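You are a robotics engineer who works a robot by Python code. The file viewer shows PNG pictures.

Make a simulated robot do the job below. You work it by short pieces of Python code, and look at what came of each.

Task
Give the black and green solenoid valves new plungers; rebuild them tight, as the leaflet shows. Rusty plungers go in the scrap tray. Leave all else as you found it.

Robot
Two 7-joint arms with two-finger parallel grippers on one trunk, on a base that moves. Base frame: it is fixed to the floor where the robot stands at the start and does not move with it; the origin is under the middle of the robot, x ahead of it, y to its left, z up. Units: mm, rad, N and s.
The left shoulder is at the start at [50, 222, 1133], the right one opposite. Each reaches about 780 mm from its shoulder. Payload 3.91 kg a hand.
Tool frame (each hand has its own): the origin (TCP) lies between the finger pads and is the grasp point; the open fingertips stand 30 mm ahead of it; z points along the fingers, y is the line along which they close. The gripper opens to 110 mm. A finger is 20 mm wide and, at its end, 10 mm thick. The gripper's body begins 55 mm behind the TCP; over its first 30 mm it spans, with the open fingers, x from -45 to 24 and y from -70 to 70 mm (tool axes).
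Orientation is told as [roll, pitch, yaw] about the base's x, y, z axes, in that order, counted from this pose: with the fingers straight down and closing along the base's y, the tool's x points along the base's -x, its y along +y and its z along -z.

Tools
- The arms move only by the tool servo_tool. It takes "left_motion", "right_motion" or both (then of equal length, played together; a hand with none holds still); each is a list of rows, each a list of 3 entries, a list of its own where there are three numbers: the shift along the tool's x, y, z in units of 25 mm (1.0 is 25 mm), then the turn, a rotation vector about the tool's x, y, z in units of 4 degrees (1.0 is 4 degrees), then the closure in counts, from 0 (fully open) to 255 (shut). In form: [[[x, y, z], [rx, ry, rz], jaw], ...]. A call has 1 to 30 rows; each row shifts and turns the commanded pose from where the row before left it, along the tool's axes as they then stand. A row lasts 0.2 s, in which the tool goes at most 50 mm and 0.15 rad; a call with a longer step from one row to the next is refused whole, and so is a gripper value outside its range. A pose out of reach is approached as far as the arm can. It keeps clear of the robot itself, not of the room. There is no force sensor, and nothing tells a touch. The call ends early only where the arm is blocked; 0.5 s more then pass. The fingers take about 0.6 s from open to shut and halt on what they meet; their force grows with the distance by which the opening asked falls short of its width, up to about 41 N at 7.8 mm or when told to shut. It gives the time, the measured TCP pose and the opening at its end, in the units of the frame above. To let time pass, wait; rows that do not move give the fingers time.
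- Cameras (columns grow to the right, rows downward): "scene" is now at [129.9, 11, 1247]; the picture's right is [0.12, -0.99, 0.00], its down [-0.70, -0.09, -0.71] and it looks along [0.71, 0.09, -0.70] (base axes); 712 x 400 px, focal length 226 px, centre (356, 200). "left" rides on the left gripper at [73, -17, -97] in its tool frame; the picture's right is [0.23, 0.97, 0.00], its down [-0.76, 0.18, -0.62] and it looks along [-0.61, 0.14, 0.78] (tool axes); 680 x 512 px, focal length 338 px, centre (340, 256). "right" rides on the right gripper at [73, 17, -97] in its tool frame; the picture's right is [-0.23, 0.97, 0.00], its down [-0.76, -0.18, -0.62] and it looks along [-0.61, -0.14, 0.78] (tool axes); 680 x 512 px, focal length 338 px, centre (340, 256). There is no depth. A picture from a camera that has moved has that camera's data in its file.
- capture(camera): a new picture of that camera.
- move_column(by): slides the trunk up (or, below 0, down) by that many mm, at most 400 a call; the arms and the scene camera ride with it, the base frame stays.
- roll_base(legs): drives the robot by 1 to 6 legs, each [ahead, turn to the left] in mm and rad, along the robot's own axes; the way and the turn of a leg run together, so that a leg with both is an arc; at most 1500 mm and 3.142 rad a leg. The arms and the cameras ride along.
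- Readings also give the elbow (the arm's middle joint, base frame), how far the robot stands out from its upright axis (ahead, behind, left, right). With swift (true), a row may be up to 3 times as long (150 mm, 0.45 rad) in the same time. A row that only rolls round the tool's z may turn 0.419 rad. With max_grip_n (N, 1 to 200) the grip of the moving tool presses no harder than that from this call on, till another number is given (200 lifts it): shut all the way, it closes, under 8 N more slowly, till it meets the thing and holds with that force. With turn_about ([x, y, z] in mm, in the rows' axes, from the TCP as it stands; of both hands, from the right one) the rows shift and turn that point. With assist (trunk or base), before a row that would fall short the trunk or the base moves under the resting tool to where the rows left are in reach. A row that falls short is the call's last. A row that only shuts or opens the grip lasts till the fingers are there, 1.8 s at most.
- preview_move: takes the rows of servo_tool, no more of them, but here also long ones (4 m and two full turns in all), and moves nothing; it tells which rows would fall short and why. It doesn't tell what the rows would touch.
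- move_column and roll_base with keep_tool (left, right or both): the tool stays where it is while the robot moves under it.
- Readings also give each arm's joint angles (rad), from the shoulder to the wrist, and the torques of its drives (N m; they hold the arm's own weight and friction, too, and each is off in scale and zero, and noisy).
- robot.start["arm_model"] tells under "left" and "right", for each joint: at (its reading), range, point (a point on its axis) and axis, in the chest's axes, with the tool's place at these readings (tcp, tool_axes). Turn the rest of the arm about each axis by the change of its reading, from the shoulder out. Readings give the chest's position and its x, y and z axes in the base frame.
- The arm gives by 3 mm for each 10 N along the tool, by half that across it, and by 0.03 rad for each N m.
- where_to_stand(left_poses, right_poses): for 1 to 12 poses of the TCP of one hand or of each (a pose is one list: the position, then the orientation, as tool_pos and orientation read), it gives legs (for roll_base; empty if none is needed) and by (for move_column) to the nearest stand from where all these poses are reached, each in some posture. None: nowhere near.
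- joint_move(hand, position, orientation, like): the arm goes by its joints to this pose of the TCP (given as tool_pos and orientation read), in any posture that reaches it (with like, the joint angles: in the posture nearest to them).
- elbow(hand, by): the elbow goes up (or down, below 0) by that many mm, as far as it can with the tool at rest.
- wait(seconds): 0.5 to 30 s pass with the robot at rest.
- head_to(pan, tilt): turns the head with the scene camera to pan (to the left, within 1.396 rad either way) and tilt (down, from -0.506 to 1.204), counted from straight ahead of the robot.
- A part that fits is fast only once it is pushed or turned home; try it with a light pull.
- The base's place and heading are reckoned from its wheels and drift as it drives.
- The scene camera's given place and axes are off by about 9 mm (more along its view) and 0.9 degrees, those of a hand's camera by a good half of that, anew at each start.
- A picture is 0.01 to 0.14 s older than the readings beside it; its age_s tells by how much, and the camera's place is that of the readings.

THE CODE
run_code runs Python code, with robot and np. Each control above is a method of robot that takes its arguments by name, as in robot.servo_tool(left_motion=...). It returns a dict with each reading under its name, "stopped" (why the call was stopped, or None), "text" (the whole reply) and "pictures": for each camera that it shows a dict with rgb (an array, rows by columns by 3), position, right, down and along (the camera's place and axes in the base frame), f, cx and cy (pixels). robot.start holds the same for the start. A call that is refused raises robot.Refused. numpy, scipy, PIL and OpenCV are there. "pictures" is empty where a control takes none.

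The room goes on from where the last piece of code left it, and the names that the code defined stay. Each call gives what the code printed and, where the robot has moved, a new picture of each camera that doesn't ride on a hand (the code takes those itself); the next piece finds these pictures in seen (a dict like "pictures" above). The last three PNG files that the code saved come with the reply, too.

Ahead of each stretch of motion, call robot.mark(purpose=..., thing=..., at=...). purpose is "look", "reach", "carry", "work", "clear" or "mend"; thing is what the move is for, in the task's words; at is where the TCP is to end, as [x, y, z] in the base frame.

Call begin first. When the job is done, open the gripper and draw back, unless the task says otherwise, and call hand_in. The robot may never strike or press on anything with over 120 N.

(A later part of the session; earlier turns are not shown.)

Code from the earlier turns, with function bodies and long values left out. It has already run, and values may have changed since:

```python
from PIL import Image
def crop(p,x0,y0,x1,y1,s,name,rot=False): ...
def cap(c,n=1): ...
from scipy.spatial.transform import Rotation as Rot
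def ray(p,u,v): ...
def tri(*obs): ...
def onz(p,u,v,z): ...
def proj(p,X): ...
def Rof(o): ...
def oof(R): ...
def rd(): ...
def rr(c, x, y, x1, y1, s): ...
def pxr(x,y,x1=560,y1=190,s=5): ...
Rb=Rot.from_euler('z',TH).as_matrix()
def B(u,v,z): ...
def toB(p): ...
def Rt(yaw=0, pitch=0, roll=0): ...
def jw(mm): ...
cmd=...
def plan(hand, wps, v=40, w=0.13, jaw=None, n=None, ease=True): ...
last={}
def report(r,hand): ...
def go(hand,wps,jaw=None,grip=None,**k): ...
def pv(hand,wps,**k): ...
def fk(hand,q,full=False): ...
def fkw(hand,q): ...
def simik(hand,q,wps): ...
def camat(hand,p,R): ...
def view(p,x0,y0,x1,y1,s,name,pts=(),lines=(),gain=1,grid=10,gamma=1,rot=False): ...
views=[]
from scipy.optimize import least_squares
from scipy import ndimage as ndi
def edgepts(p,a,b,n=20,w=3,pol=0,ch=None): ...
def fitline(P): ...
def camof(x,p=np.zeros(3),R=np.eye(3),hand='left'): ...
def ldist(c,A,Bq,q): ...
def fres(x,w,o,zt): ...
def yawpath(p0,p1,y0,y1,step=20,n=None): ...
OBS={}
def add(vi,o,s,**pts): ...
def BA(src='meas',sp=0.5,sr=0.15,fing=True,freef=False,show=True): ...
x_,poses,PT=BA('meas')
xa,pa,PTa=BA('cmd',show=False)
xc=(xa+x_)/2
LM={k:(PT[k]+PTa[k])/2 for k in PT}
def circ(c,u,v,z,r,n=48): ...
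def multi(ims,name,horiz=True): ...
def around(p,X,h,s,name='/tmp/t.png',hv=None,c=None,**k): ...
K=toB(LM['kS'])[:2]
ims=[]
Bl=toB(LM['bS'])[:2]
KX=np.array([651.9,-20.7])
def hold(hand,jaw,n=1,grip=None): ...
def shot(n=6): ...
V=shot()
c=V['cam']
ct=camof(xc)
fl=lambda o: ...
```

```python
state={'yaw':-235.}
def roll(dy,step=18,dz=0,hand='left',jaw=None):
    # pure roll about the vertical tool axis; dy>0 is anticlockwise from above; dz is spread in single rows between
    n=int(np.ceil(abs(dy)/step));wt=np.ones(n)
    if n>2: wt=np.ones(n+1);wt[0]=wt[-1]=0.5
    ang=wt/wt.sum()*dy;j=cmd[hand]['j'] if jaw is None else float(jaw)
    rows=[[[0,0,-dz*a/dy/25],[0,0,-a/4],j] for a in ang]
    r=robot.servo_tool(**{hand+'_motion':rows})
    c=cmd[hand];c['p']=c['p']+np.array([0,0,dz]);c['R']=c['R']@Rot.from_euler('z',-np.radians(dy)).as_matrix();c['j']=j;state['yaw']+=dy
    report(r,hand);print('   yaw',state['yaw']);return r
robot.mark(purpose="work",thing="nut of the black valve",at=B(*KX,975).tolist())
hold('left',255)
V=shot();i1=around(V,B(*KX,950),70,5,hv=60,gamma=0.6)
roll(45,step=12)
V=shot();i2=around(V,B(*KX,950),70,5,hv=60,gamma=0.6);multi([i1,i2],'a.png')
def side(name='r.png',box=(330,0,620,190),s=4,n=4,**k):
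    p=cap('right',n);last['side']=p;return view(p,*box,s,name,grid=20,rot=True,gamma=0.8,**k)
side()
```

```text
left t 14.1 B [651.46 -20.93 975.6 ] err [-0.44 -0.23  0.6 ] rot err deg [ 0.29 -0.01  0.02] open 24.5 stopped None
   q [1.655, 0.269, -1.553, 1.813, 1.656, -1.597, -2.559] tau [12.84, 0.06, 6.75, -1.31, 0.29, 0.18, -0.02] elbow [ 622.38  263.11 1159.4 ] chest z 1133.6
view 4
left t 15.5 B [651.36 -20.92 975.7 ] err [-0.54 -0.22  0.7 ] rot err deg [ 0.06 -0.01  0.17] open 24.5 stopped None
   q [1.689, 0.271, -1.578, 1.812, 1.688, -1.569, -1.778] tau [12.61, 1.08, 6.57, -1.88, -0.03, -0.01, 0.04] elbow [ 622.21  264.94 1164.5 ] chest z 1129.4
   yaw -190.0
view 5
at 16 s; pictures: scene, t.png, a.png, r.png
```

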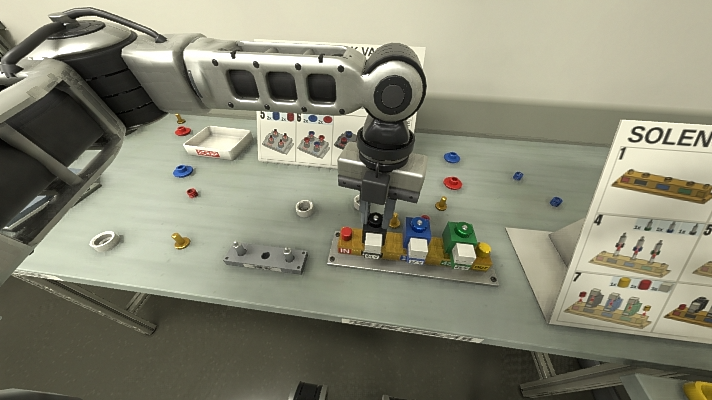

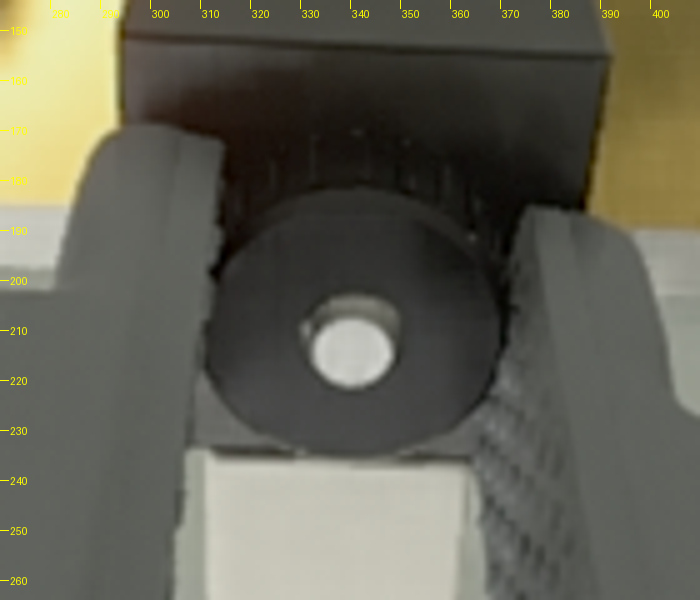

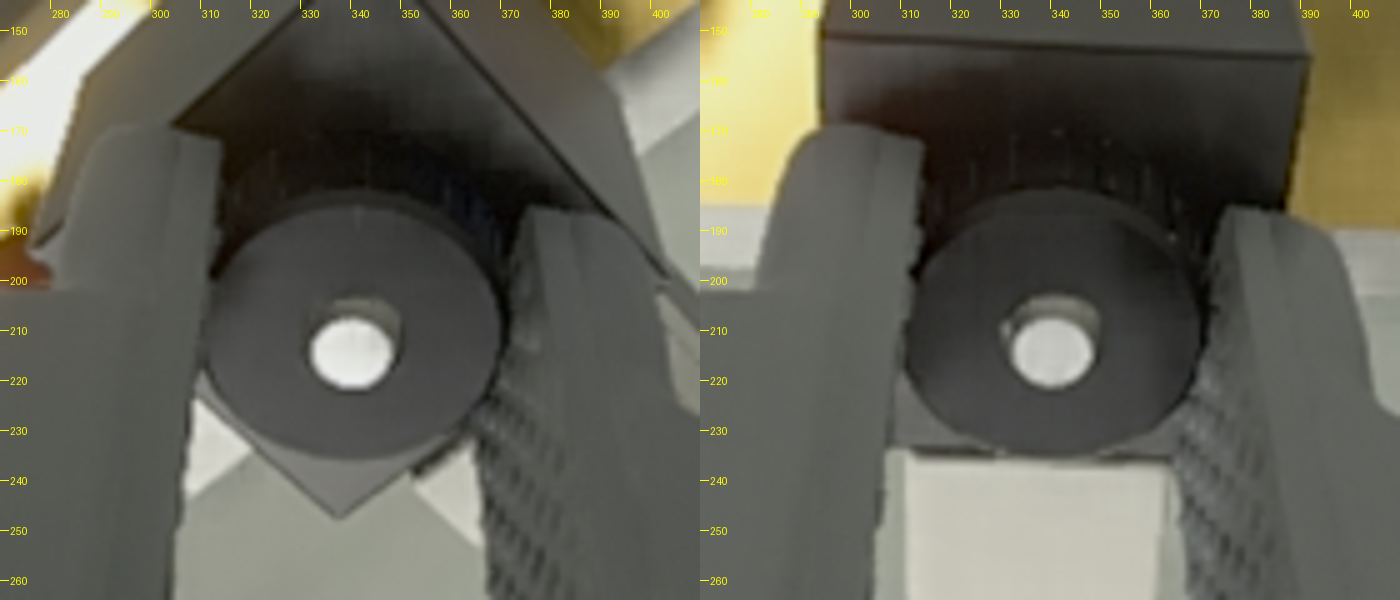

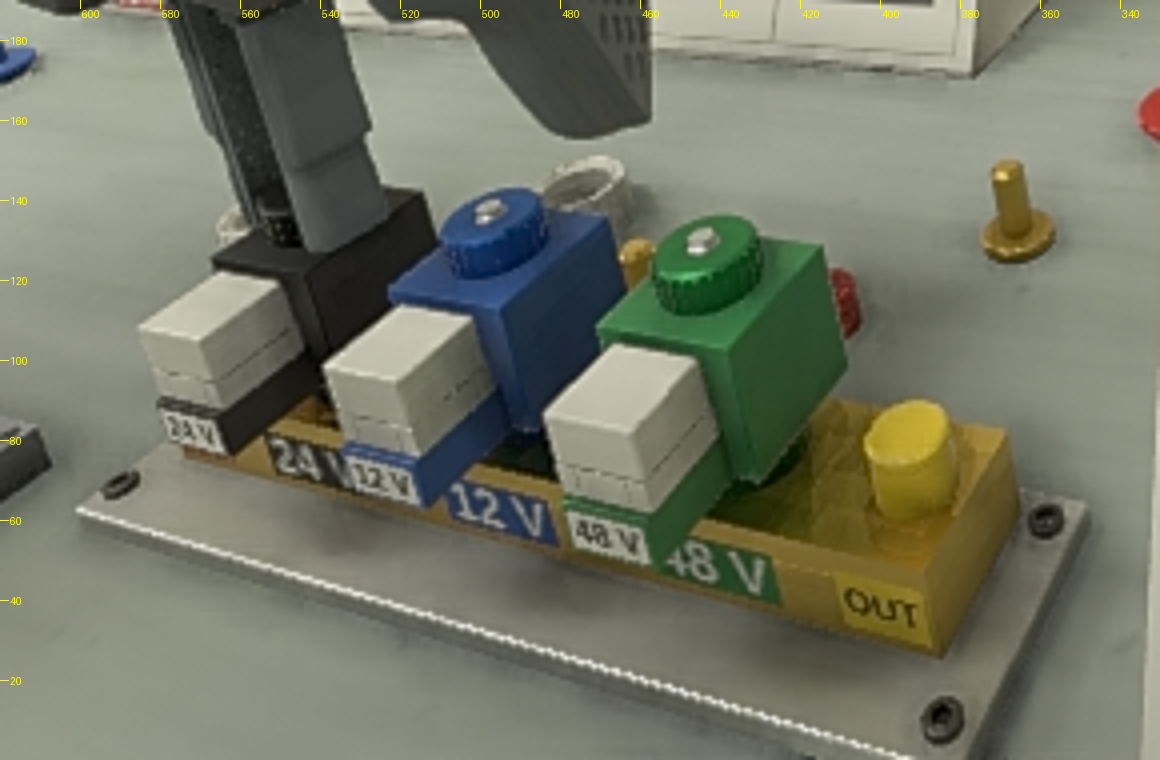

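```python
def roll(dy,step=18,dz=0,hand='left',jaw=None):
    n=int(np.ceil(abs(dy)/step));wt=np.ones(n)
    if n>2: wt=np.ones(n+1);wt[0]=wt[-1]=0.5
    ang=wt/wt.sum()*dy;j=cmd[hand]['j'] if jaw is None else float(jaw)
    rows=[[[0,0,0],[0,0,-a/4],j] for a in ang]
    if dz:
        if np.abs(ang).max()<8.5:
            for rw,a in zip(rows,ang): rw[0]=[0,0,-dz*a/dy/25]
        else: # the shift goes into the slow first and last rows
            s=np.sign(dy)*min(8,abs(dy)/4);rest=dy-2*s;m=int(np.ceil(abs(rest)/step))
            rows=[[[0,0,-dz/2/25],[0,0,-s/4],j]]+[[[0,0,0],[0,0,-rest/m/4],j]]*m+[[[0,0,-dz/2/25],[0,0,-s/4],j]]
    r=robot.servo_tool(**{hand+'_motion':rows})
    c=cmd[hand];c['p']=c['p']+np.array([0,0,dz]);c['R']=c['R']@Rot.from_euler('z',-np.radians(dy)).as_matrix();c['j']=j;state['yaw']+=dy
    report(r,hand);print('   yaw',state['yaw']);return r
def tv(V,box=(290,150,390,260),s=5,name='/tmp/t.bmp',**k): return view(V,*box,s,name,gamma=k.pop('gamma',0.6),**k)
ims=[tv(views[5])]
roll(125,dz=1.5);ims.append(tv(shot()))
roll(125,dz=1.0);ims.append(tv(shot()))
multi(ims,'a.png');side()
```

```text
left t 17.7 B [652.11 -19.8  976.2 ] err [ 0.21  0.9  -0.3 ] rot err deg [-0.08  0.03  0.08] open 24.5 stopped None
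   q [1.759, 0.269, -1.651, 1.812, 1.74, -1.497, 0.393] tau [14.09, 1.38, 7.11, -2.19, 0.06, -0.06, -0.01] elbow [ 618.32  269.98 1186.  ] chest z 1129.8
   yaw -65.0
view 6
left t 19.8 B [651.97 -19.28 976.6 ] err [ 0.07  1.42 -0.9 ] rot err deg [-0.21 -0.14  0.22] open 24.5 stopped None
   q [1.874, 0.253, -1.785, 1.819, 1.826, -1.37, 2.555] tau [14.1, 1.16, 7.57, -2.09, 0.63, 0.03, 0.07] elbow [ 612.52  263.27 1220.5 ] chest z 1134.3
   yaw 60.0
view 7
at 20 s; pictures: scene, a.png, r.png
```

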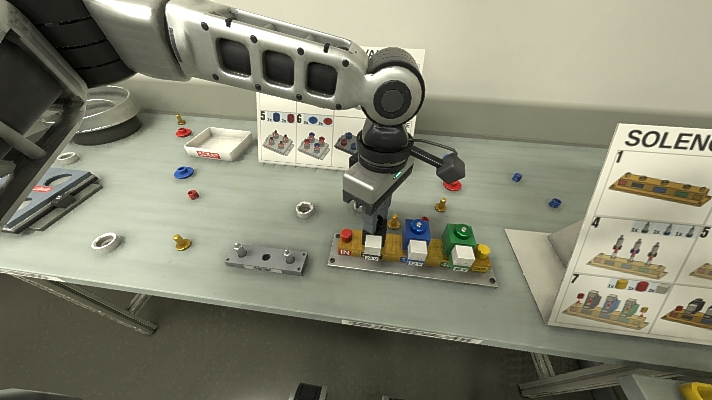

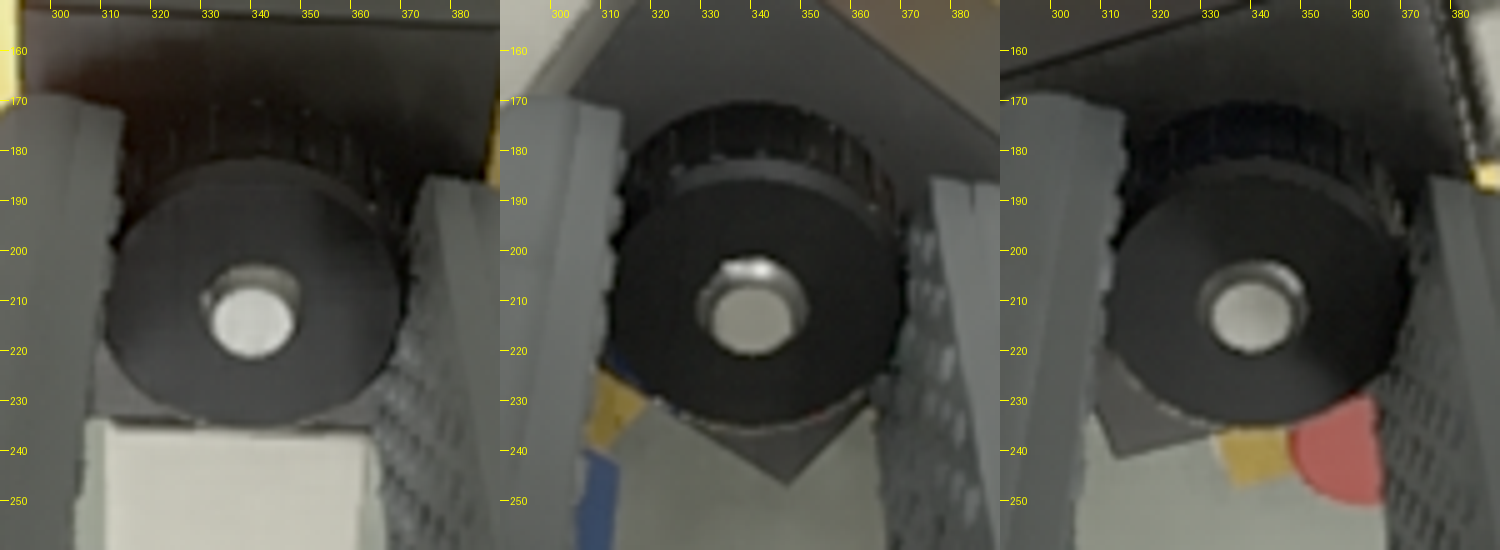

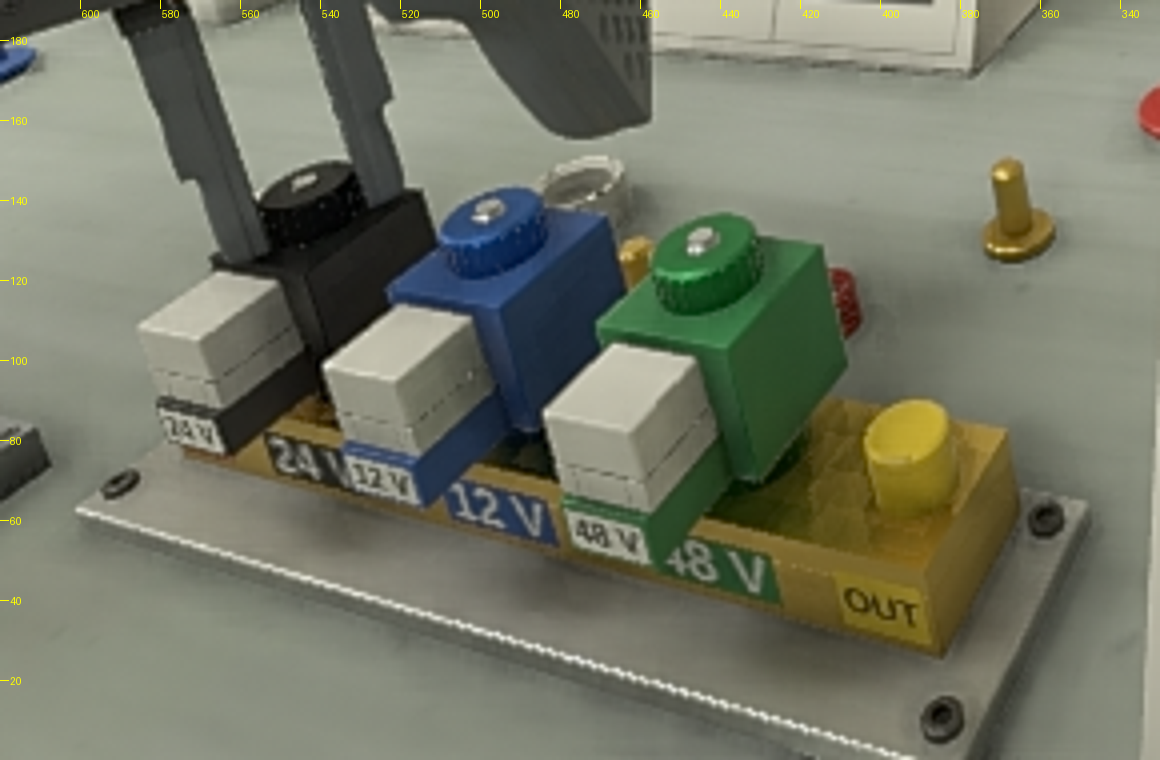

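```python
def rrows(dy,j,step=20,dz=0,hand='left'):
    s=np.sign(dy)*min(8,abs(dy)/2);rest=dy-2*s;m=int(np.ceil(abs(rest)/step-1e-9))
    return [[[0,0,-dz/2/25],[0,0,-s/4],j]]+([[[0,0,0],[0,0,-rest/m/4],j]]*m if m else [])+[[[0,0,-dz/2/25],[0,0,-s/4],j]]
def play(rows,hand='left',grip=None):
    kw={hand+'_motion':rows}
    if grip is not None: kw['max_grip_n']=grip
    r=robot.servo_tool(**kw);c=cmd[hand]
    for sh,ro,j in rows:
        c['p']=c['p']+c['R']@np.array(sh,float)*25;c['R']=c['R']@Rot.from_rotvec(np.radians(np.array(ro,float)*4)).as_matrix();c['j']=j
        state['yaw']-=ro[2]*4
    report(r,hand);print('   yaw',round(state['yaw'],1),'cmd',toB(c['p']));return r
Z=lambda j:[[[0,0,0],[0,0,0],float(j)]]
def regrip(to,op=38,dz=0,grip=None):
    j=jw(op);return play(Z(j)+rrows(to-state['yaw'],j,22,dz)+Z(255),grip=grip)
robot.mark(purpose="work",thing="nut of the black valve",at=B(*KX,976).tolist())
regrip(-245,dz=-1.5);ims=[tv(shot())]
play(rrows(160,255,dz=2.0));ims.append(tv(shot()))
play(rrows(155,255,dz=1.0));ims.append(tv(shot()))
multi(ims,'a.png');side()
```

```text
left t 24.3 B [651.31 -21.31 978.  ] err [-0.59 -0.61  2.  ] rot err deg [ 0.18  0.15 -0.12] open 24.6 stopped None
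   q [1.658, 0.271, -1.541, 1.81, 1.667, -1.606, -2.74] tau [12.92, 0.07, 6.54, -1.45, 0.23, 0.13, 0.0] elbow [ 624.05  268.23 1156.4 ] chest z 1129.8
   yaw -245.0 cmd [651.9 -20.7 976. ]
view 8
left t 26.7 B [651.34 -21.82 978.5 ] err [-0.56 -1.12  0.5 ] rot err deg [-0.17 -0.07  0.26] open 24.6 stopped None
   q [1.735, 0.272, -1.639, 1.819, 1.717, -1.506, 0.052] tau [13.65, 1.79, 6.94, -1.24, 0.5, -0.52, 0.04] elbow [ 619.88  265.64 1181.3 ] chest z 1135.5
   yaw -85.0 cmd [651.9 -20.7 978. ]
view 9
left t 28.9 B [651.49 -19.93 978.2 ] err [-0.41  0.77 -0.8 ] rot err deg [ 0.1  -0.22  0.19] open 24.6 stopped None
   q [1.908, 0.248, -1.806, 1.817, 1.854, -1.354, 2.721] tau [13.87, 1.76, 7.11, -1.64, 0.49, -0.06, 0.02] elbow [ 612.42  261.76 1223.6 ] chest z 1132.9
   yaw 70.0 cmd [651.9 -20.7 979. ]
view 10
at 29 s; pictures: scene, a.png, r.png
```

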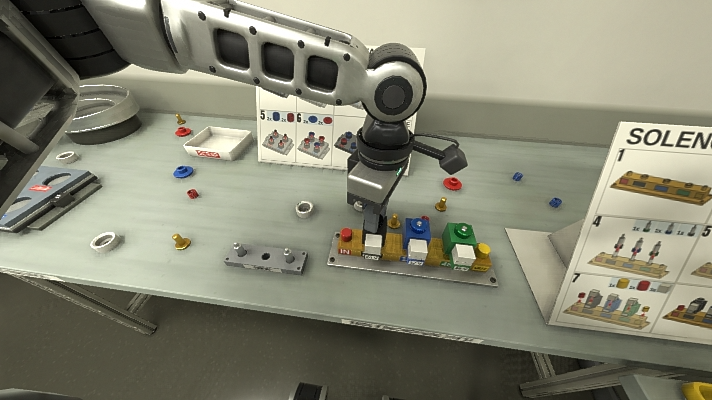

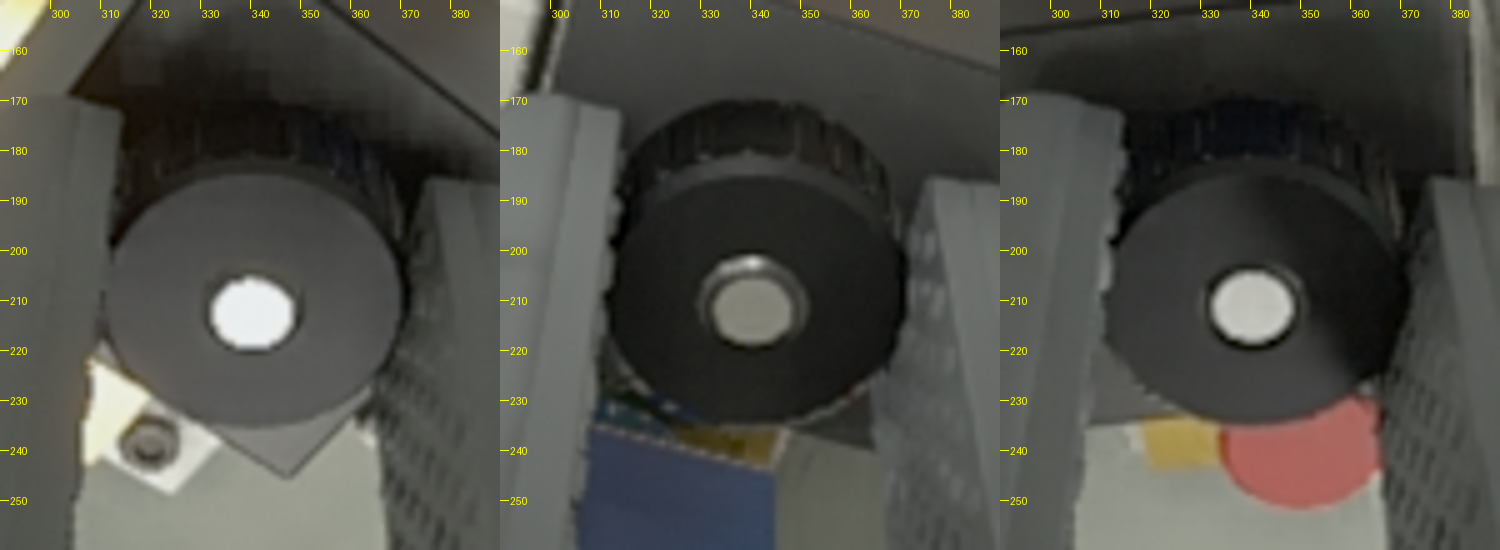

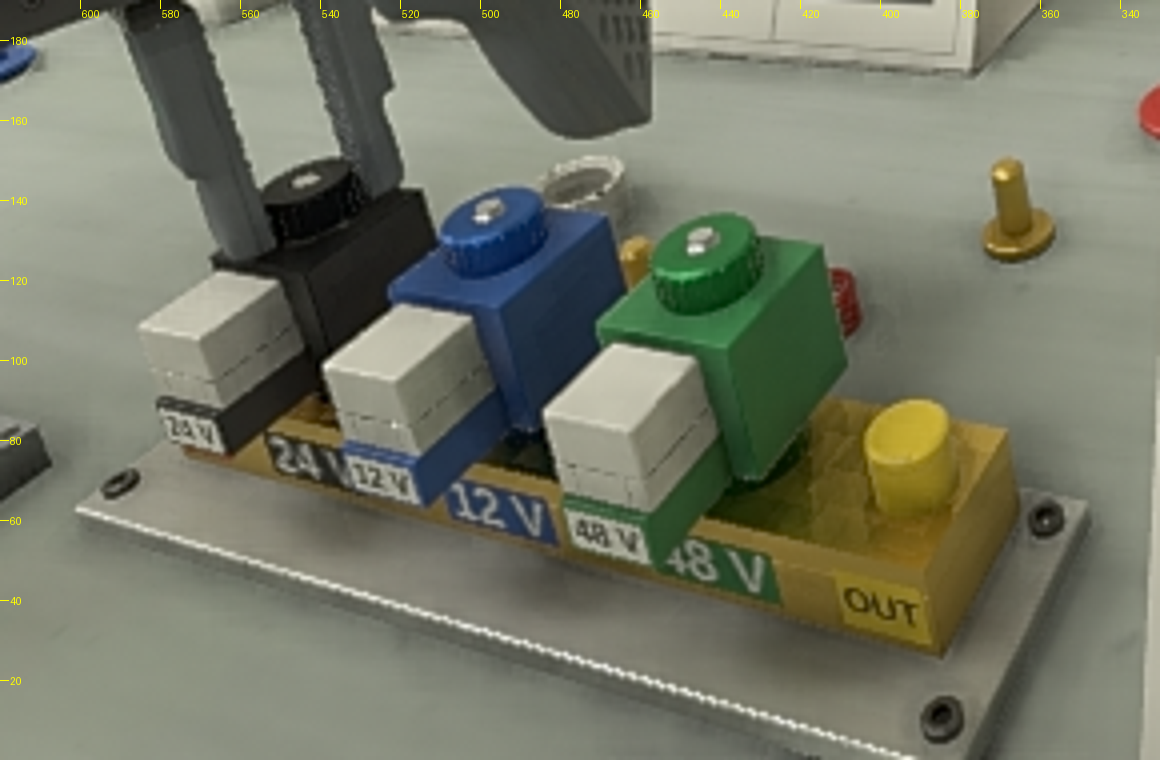

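```python
play([[[0,0,-2.5/25],[0,0,0],255]]);V=shot()
multi([tv(views[10]),tv(V)],'a.png')
```

```text
left t 29.3 B [651.49 -19.93 978.2 ] err [-0.41  0.77 -3.3 ] rot err deg [ 0.1  -0.22  0.3 ] open 24.6 stopped None
   q [1.908, 0.248, -1.806, 1.817, 1.854, -1.353, 2.723] tau [15.31, 2.71, 9.0, -2.06, 0.63, -0.38, 0.02] elbow [ 612.42  261.76 1223.6 ] chest z 1132.9
   yaw 70.0 cmd [651.9 -20.7 981.5]
view 11
at 29 s; pictures: scene, a.png
```

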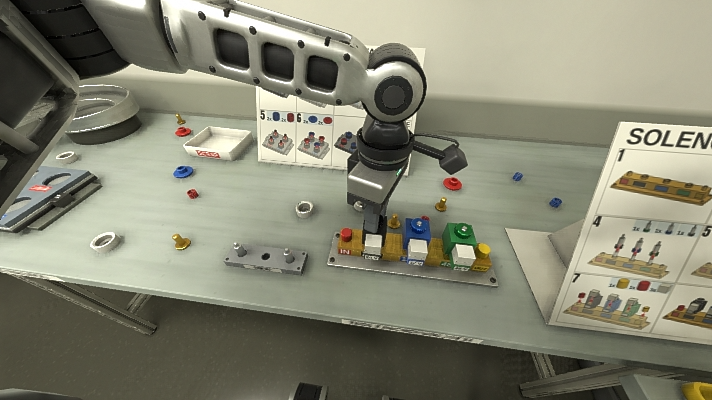

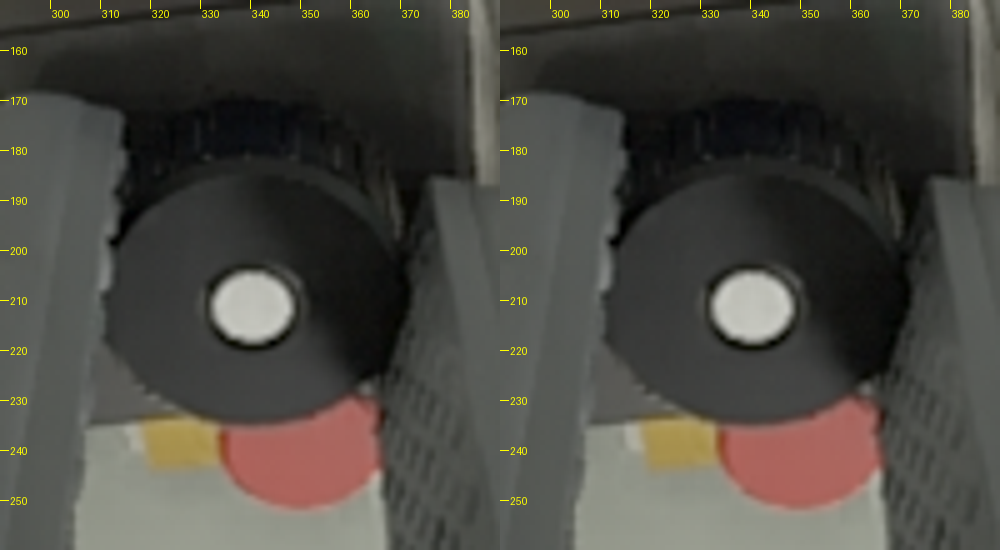

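```python
robot.mark(purpose="work",thing="nut of the black valve",at=B(*KX,977).tolist())
j=jw(38)
play([[[0,0,3/25],[0,0,0],j]]+Z(j)+rrows(-315,j,22,-1.5)+Z(255));ims=[tv(shot())]
play(rrows(160,255,dz=3.0));ims.append(tv(shot()))
play(rrows(155,255,dz=1.0));ims.append(tv(shot()))
multi(ims,'a.png');side()
```

```text
left t 33.8 B [651.42 -20.42 977.7 ] err [-0.48  0.28  0.7 ] rot err deg [ 0.2  -0.16  0.05] open 24.3 stopped None
   q [1.663, 0.269, -1.539, 1.812, 1.669, -1.607, -2.733] tau [12.94, -0.1, 6.47, -0.95, 0.37, 0.17, 0.01] elbow [ 624.48  264.55 1155.7 ] chest z 1129.2
   yaw -245.0 cmd [651.9 -20.7 977. ]
view 12
left t 36.2 B [651.45 -20.22 978.2 ] err [-0.45  0.48 -1.8 ] rot err deg [-0.02  0.23  0.14] open 24.3 stopped None
   q [1.759, 0.271, -1.642, 1.813, 1.742, -1.506, 0.045] tau [13.84, 1.12, 7.63, -0.98, 0.67, 0.0, 0.01] elbow [ 619.4   265.81 1183.9 ] chest z 1129.9
   yaw -85.0 cmd [651.9 -20.7 980. ]
view 13
left t 38.3 B [652.21 -21.33 978.1 ] err [ 0.31 -0.63 -2.9 ] rot err deg [-0.11  0.04 -0.04] open 24.2 stopped None
   q [1.948, 0.241, -1.834, 1.812, 1.895, -1.328, 2.7] tau [15.98, 2.71, 8.65, -3.73, -0.16, 0.12, 0.06] elbow [ 607.18  257.8  1232.2 ] chest z 1127.7
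   yaw 70.0 cmd [651.9 -20.7 981. ]
view 14
at 38 s; pictures: scene, a.png, r.png
```

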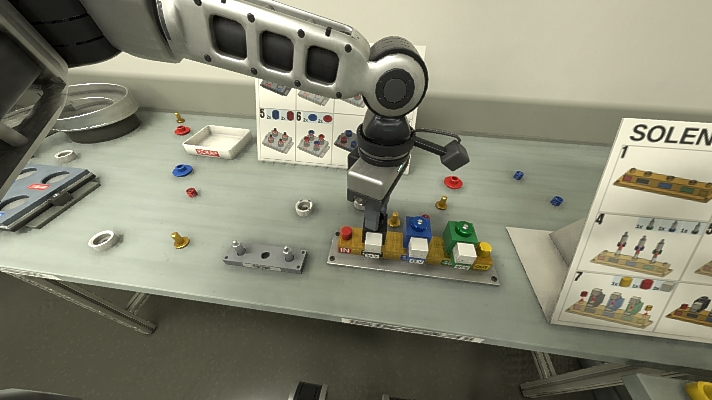

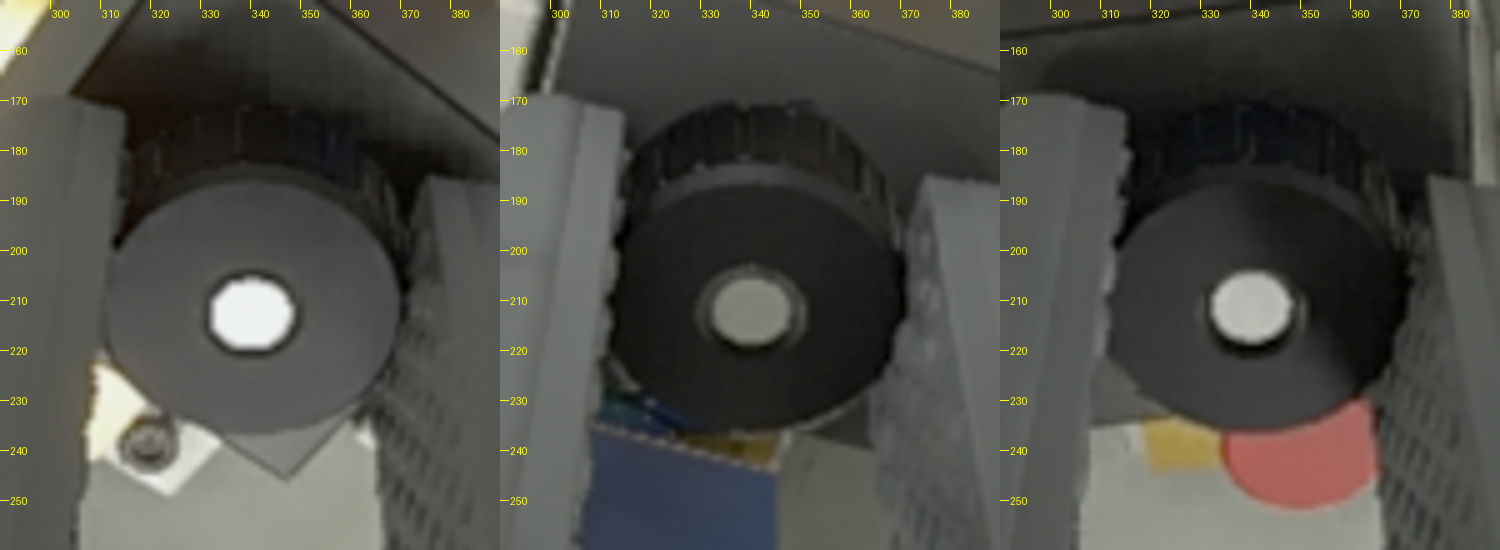

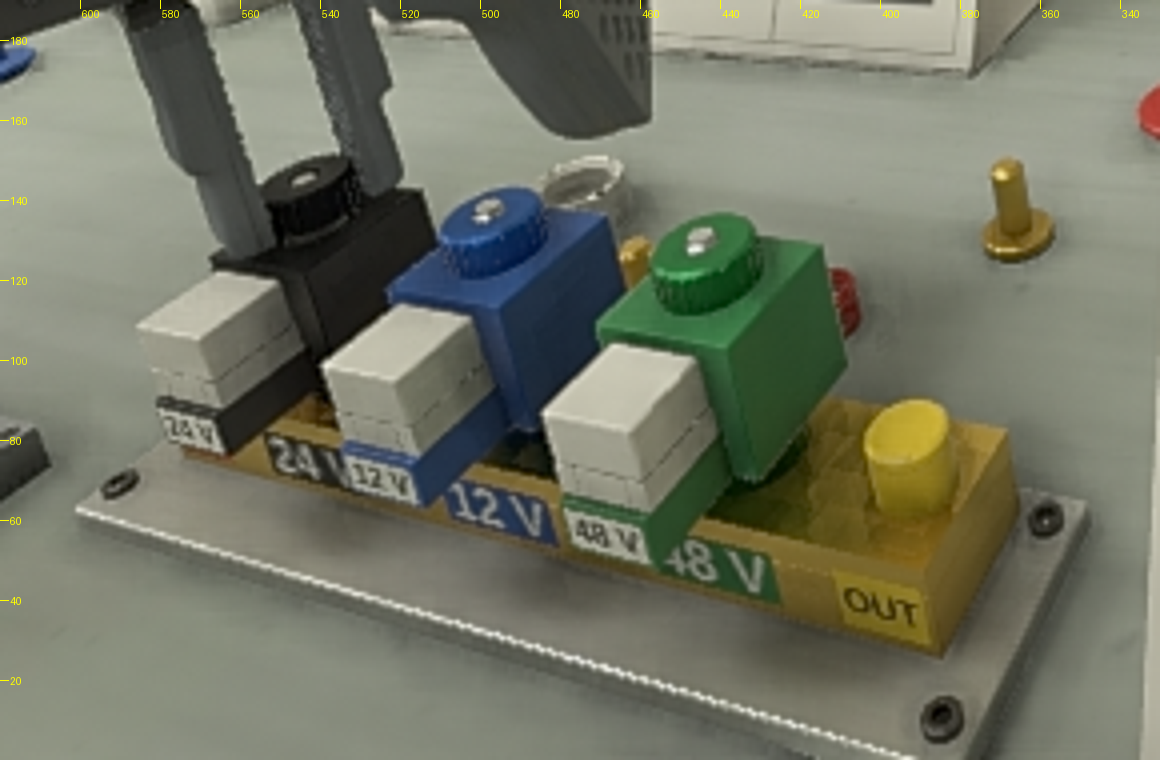

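```python
def report(r,hand):
    c=cmd[hand];p=np.array(r[hand+'_tool_pos']);R=Rof(r[hand+'_orientation'])
    print('t',r['time'],'B',toB(p),'err',toB(p-c['p']),'rot',np.degrees(Rb.T@Rot.from_matrix(R@c['R'].T).as_rotvec()),'open',r[hand+'_opening'],'stop',r['stopped'],'q2,7',r[hand+'_joint angles'][1],r[hand+'_joint angles'][6],'tau',r[hand+'_joint torques'])
    last['r']=r
def play(rows,hand='left',grip=None):
    kw={hand+'_motion':rows}
    if grip is not None: kw['max_grip_n']=grip
    r=robot.servo_tool(**kw);c=cmd[hand]
    for sh,ro,j in rows:
        c['p']=c['p']+c['R']@np.array(sh,float)*25;c['R']=c['R']@Rot.from_rotvec(np.radians(np.array(ro,float)*4)).as_matrix();c['j']=j
        state['yaw']-=ro[2]*4
    print('yaw',round(state['yaw']),end=' ');report(r,hand);return r
def cz(): return cmd['left']['p'][2]
def stroke_back(to,z,op=38,grip=None):
    j=jw(op);d=z-cz()
    return play([[[0,0,-d/25],[0,0,0],j]]+Z(j)+rrows(to-state['yaw'],j,22)+Z(255),grip=grip)
robot.mark(purpose="work",thing="nut of the black valve",at=B(*KX,978).tolist())
stroke_back(-245,978);ims=[tv(shot(),s=4)]
play(rrows(160,255,dz=3.5));ims.append(tv(shot(),s=4))
if last['r']['left_tool_pos'][2]<cz()-1:
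    play(rrows(155,255,dz=1.0));ims.append(tv(shot(),s=4))
multi(ims,'a.png')
```

```text
yaw -245 t 42.8 B [652.04 -21.11 977.6 ] err [ 0.14 -0.41 -0.4 ] rot [ 0.23  0.04 -0.24] open 24.6 stop None q2,7 0.269 -2.74 tau [12.98, 0.32, 6.74, -1.24, 0.23, 0.1, 0.03]
view 15
yaw -85 t 45.2 B [652.27 -21.64 978.2 ] err [ 0.37 -0.94 -3.3 ] rot [-0.01  0.06  0.09] open 24.6 stop None q2,7 0.269 0.042 tau [16.01, 2.22, 8.85, -2.46, -0.09, -0.01, 0.03]
view 16
yaw 70 t 47.3 B [652.02 -20.5  979.4 ] err [ 0.12  0.2  -3.1 ] rot [ 0.11 -0.04 -0.04] open 24.6 stop None q2,7 0.239 2.702 tau [16.41, 2.37, 9.47, -3.2, 0.34, 0.11, 0.02]
view 17
at 47 s; pictures: scene, a.png
```

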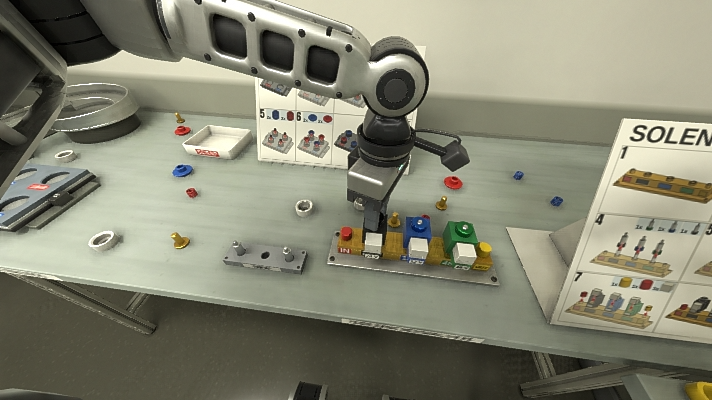

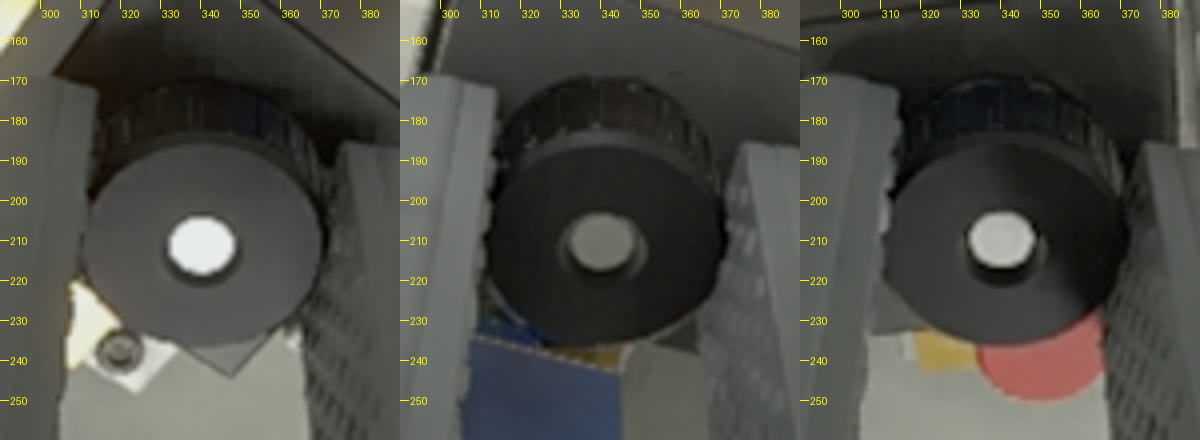

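```python
tot=1240;zg=978
def ez(): return last['r']['left_tool_pos'][2]-cz()
ims=[]
for k in range(3):
    zg+=1.1
    robot.mark(purpose="work",thing="nut of the black valve",at=B(*KX,zg).tolist())
    stroke_back(-245,zg)
    play(rrows(315,255,dz=5));tot+=315;ims.append(tv(shot(),s=4))
    if ez()>-1.8: break
print(tot);multi(ims,'a.png')
```

```text
yaw -245 t 51.7 B [651.62 -19.64 979.  ] err [-0.28  1.06 -0.1 ] rot [0.03 0.33 0.05] open 24.5 stop None q2,7 0.272 -2.742 tau [12.63, 0.65, 6.79, -1.73, -0.02, 0.04, 0.05]
yaw 70 t 55.5 B [651.76 -20.16 983.9 ] err [-0.14  0.54 -0.2 ] rot [0.33 0.06 0.02] open 24.4 stop None q2,7 0.237 2.693 tau [13.14, 2.61, 6.53, -2.48, 0.1, -0.05, -0.02]
view 18
1555
at 56 s; pictures: scene, a.png
```

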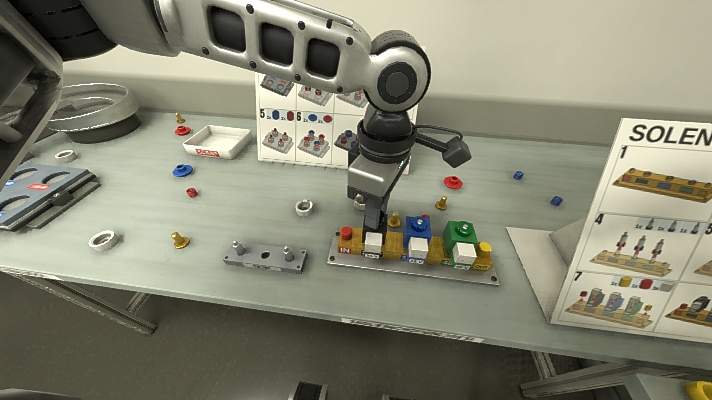

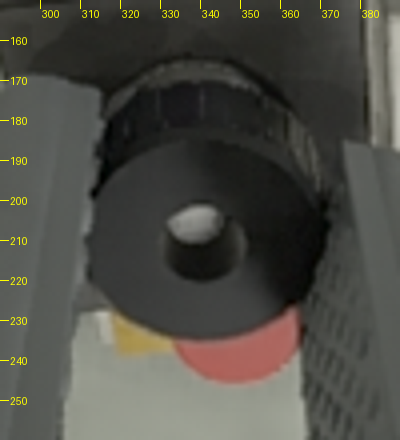

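```python
def spot(p,u,v,h=5,dark=True):
    g=p['rgb'].mean(2);u=int(u);v=int(v);w=g[v-h:v+h+1,u-h:u+h+1];w=ndi.gaussian_filter(w,0.8)
    yy,xx=np.mgrid[-h:h+1,-h:h+1];A=np.c_[xx.ravel(),yy.ravel(),np.ones(xx.size)];d=(A@np.linalg.lstsq(A,w.ravel(),rcond=None)[0]).reshape(w.shape)-w
    if not dark: d=-d
    d=np.clip(d-0.4*d.max(),0,None);return np.array([u+0.5+(d*xx).sum()/d.sum(),v+0.5+(d*yy).sum()/d.sum()])
a=spot(views[0],310,187);b=spot(views[2],173,116);print(a,b)
X,e=tri((views[0]['cam'],*a),(views[2]['cam'],*b));print(toB(X),e)
print(toB(onz(views[0]['cam'],*a,859)),toB(onz(views[2]['cam'],*b,859)))
# bench edge in two views
for v,pts in {1:[(141,5),(188,195)],2:[(380,280),(670,95)]}.items():
    for z in (855,859,863): print(v,z,[toB(onz(views[v]['cam'],*q,z)) for q in pts])
view(views[0],370,10,580,135,6,'a.png',gamma=0.7)
```

```text
[310.45 187.24] [173.05 117.04]
[732.38  60.01 857.67] [0.2, 0.2]
[731.84  60.07 859.  ] [732.12  59.14 859.  ]
1 855 [array([523.13,  33.42, 855.  ]), array([ 521.1 , -105.28,  855.  ])]
1 859 [array([525.01,  33.67, 859.  ]), array([ 523.  , -103.01,  859.  ])]
1 863 [array([526.88,  33.91, 863.  ]), array([ 524.91, -100.74,  863.  ])]
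2 855 [array([518.2 ,  50.67, 855.  ]), array([ 520.79, -191.91,  855.  ])]
2 859 [array([521.39,  48.64, 859.  ]), array([ 523.93, -189.87,  859.  ])]
2 863 [array([524.58,  46.6 , 863.  ]), array([ 527.08, -187.84,  863.  ])]
at 56 s; pictures: a.png
```

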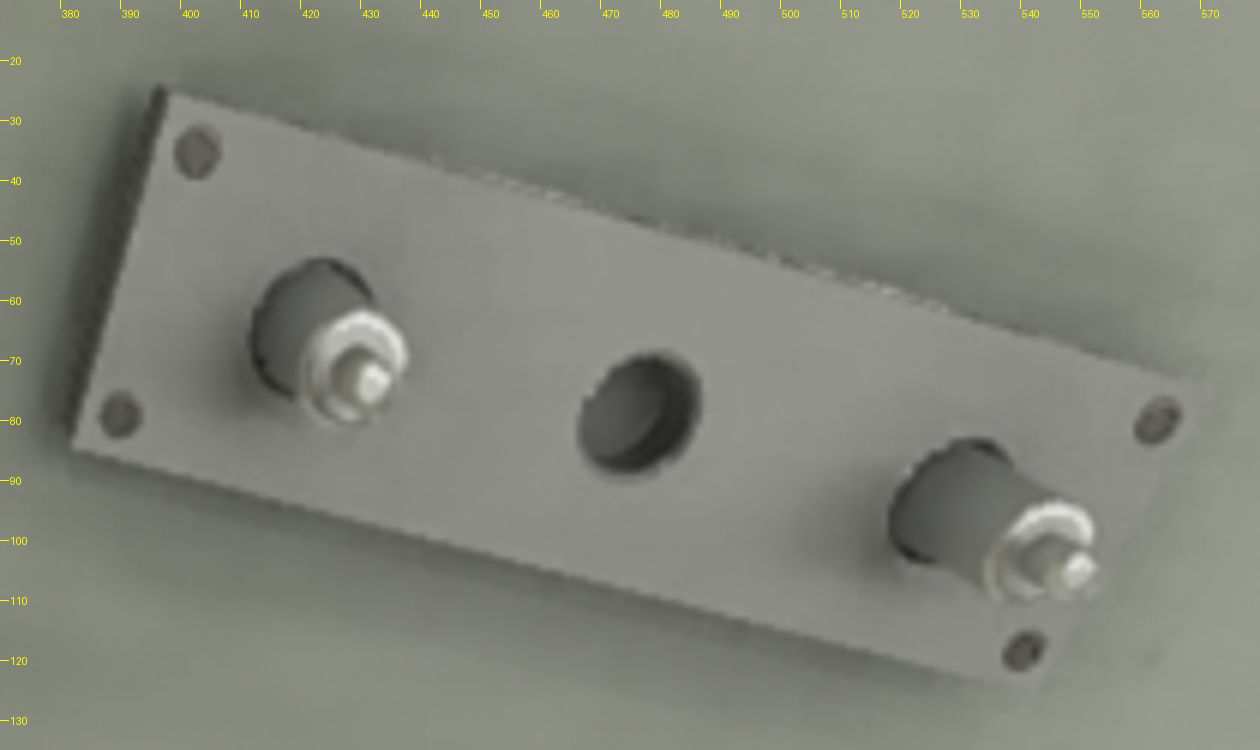

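```python
def goy(wps,jaw=None,grip=None,**k):
    # waypoints (u,v,z,yaw[,speed per row]) with a vertical hand
    w=[];y=state['yaw'];p=cmd['left']['p']
    for a in wps:
        q=B(*a[:3]);seg=yawpath(p,q,y,a[3],step=60)
        w+=[s+((a[4],) if len(a)>4 else ()) for s in seg];p=q;y=a[3]
    k.setdefault('w',0.145)
    if k.pop('preview',False): return pv('left',w,jaw=jaw,**k)
    r=go('left',w,jaw=jaw,grip=grip,**k);state['yaw']=y;return r
ZB=858.5
SP=dict(nut=(563,60),coil=(579,-10),tube=(563,-85),spring=(563,-140))
path=[(*KX,1002,70,10),(*SP['nut'],985,10,35),(*SP['nut'],905,0,30),(*SP['nut'],890,0,6)]
r=goy(path,preview=True)
if 'every row' in r['text']:
    robot.mark(purpose="carry",thing="nut of the black valve",at=B(*SP['nut'],890).tolist())
    goy(path);V=shot();c=V['cam']
    i1=tv(V,(270,130,410,270),4,lines=[circ(c,*SP['nut'],ZB,13),circ(c,*SP['nut'],ZB+11,13)]);i2=side('/tmp/t.bmp',(400,0,680,190),3)
    multi([i1,i2],'a.png')
```

```text
16 every row is in reach
t 59.0 B [561.98  60.96 892.1 ] err [-1.02  0.96  2.1 ] rot [-0.    0.17  0.23] open 24.4 stop None q2,7 0.501 1.773 tau [11.01, 0.58, 5.48, -1.07, -0.06, -0.02, 0.07]
view 19
at 59 s; pictures: scene, a.png
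```

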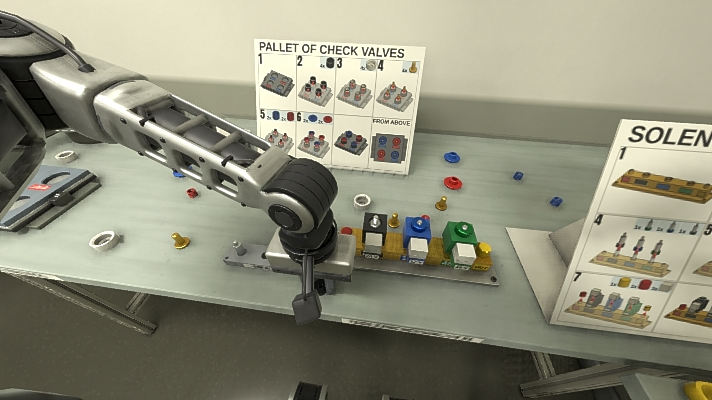

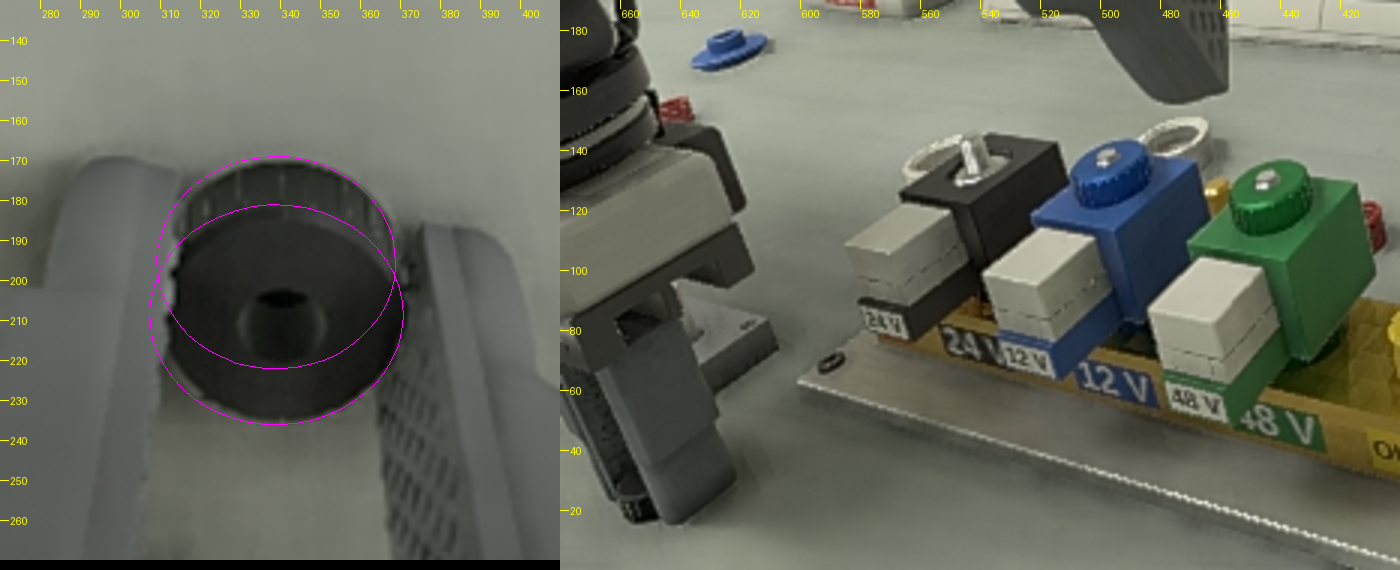

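```python
robot.mark(purpose="clear",thing="nut of the black valve",at=B(*SP['nut'],890).tolist())
hold('left',jw(40));Vn=shot();i1=tv(Vn,(270,130,410,270),4)
robot.mark(purpose="reach",thing="black coil",at=B(*KX,951).tolist())
goy([(*SP['nut'],915,0,20)]+[(590,35,995,0,40),(*KX,1000,0,40)],jaw=jw(54))
V=shot();c=V['cam']
sq=lambda c,u,v,z,h=20:[proj(c,B(u+a*h,v+b*h,z)) for a,b in [(1,1),(1,-1),(-1,-1),(-1,1),(1,1)]]
i2=tv(V,(250,90,430,270),4,lines=[sq(c,*KX,943.2),circ(c,*KX,957.2,3),circ(c,*KX,943.2,10)]+fl(V['open']))
multi([i1,i2],'a.png')
```

```text
t 59.7 B [561.98  60.96 892.1 ] err [-1.02  0.96  2.1 ] rot [-0.    0.17  0.23] open 40.2 stop None q2,7 0.501 1.773 tau [10.65, 0.96, 5.78, -1.0, -0.06, -0.02, 0.01]
view 20
t 61.6 B [ 652.12  -19.7  1000.8 ] err [0.22 1.   0.8 ] rot [0.06 0.29 0.11] open 54.1 stop None q2,7 0.26 1.491 tau [12.78, 2.08, 6.51, -2.32, -0.17, 0.08, 0.01]
view 21
at 62 s; pictures: scene, a.png
```

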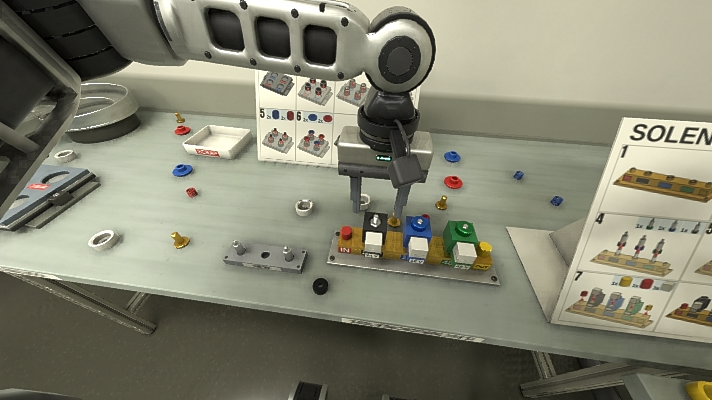

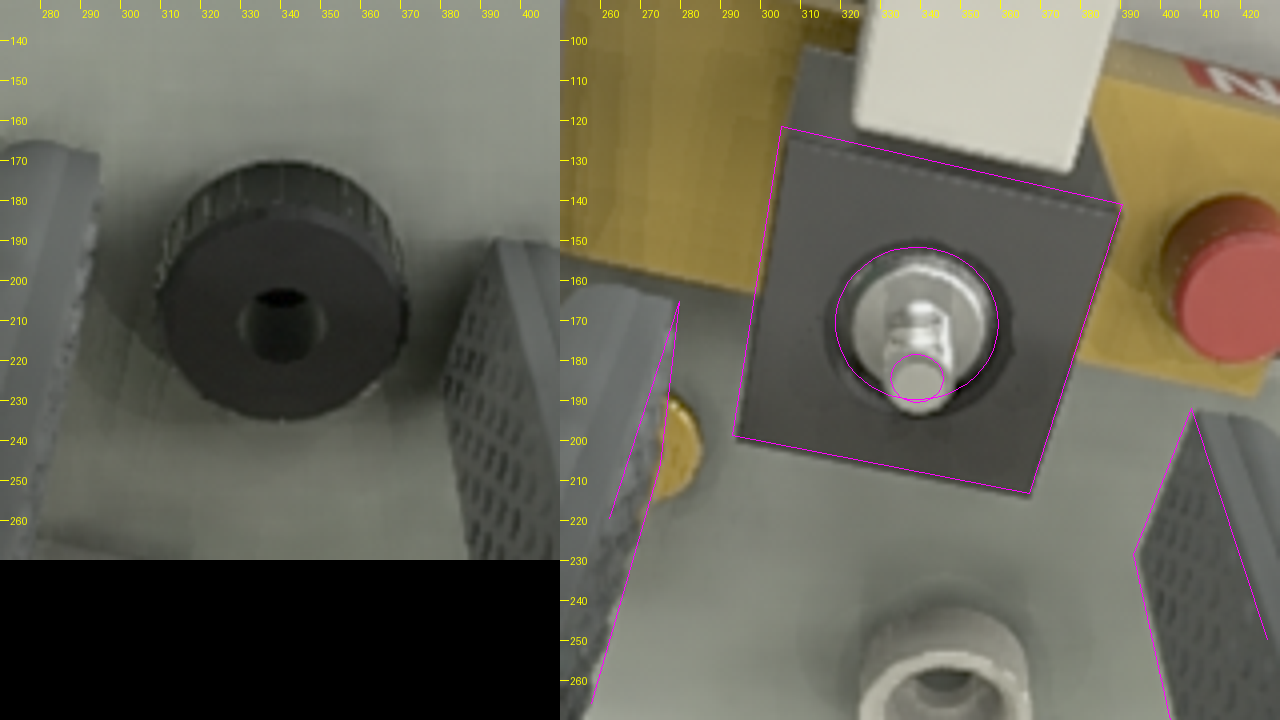

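```python
goy([(*KX,951,0,20)])
hold('left',255,grip=30)
V=shot();c=V['cam'];i1=tv(V,(250,120,430,310),3,lines=[sq(c,*KX,943.2),circ(c,*KX,957.2,3)])
robot.mark(purpose="carry",thing="black coil",at=B(*KX,1012).tolist())
goy([(*KX,961,0,5)])
V=shot();i2=tv(V,(250,120,430,310),3);i3=side('/tmp/t.bmp',(460,20,640,200),3)
multi([i1,i2,i3],'a.png')
```

```text
t 62.7 B [651.23 -21.1  950.3 ] err [-0.67 -0.4  -0.7 ] rot [-0.    0.17  0.23] open 54.1 stop None q2,7 0.251 1.517 tau [12.89, 2.03, 6.39, -1.87, -0.1, 0.03, 0.0]
t 63.9 B [652.04 -20.3  951.5 ] err [0.14 0.4  0.5 ] rot [-0.    0.17  0.23] open 39.6 stop None q2,7 0.251 1.517 tau [12.86, 1.61, 6.73, -2.22, -0.09, -0.03, 0.0]
view 22
t 64.9 B [652.2  -19.11 961.  ] err [ 0.3   1.59 -0.  ] rot [-0.    0.17  0.11] open 39.6 stop None q2,7 0.257 1.513 tau [13.65, 2.2, 7.13, -2.51, -0.05, -0.06, -0.02]
view 23
at 65 s; pictures: scene, a.png
```

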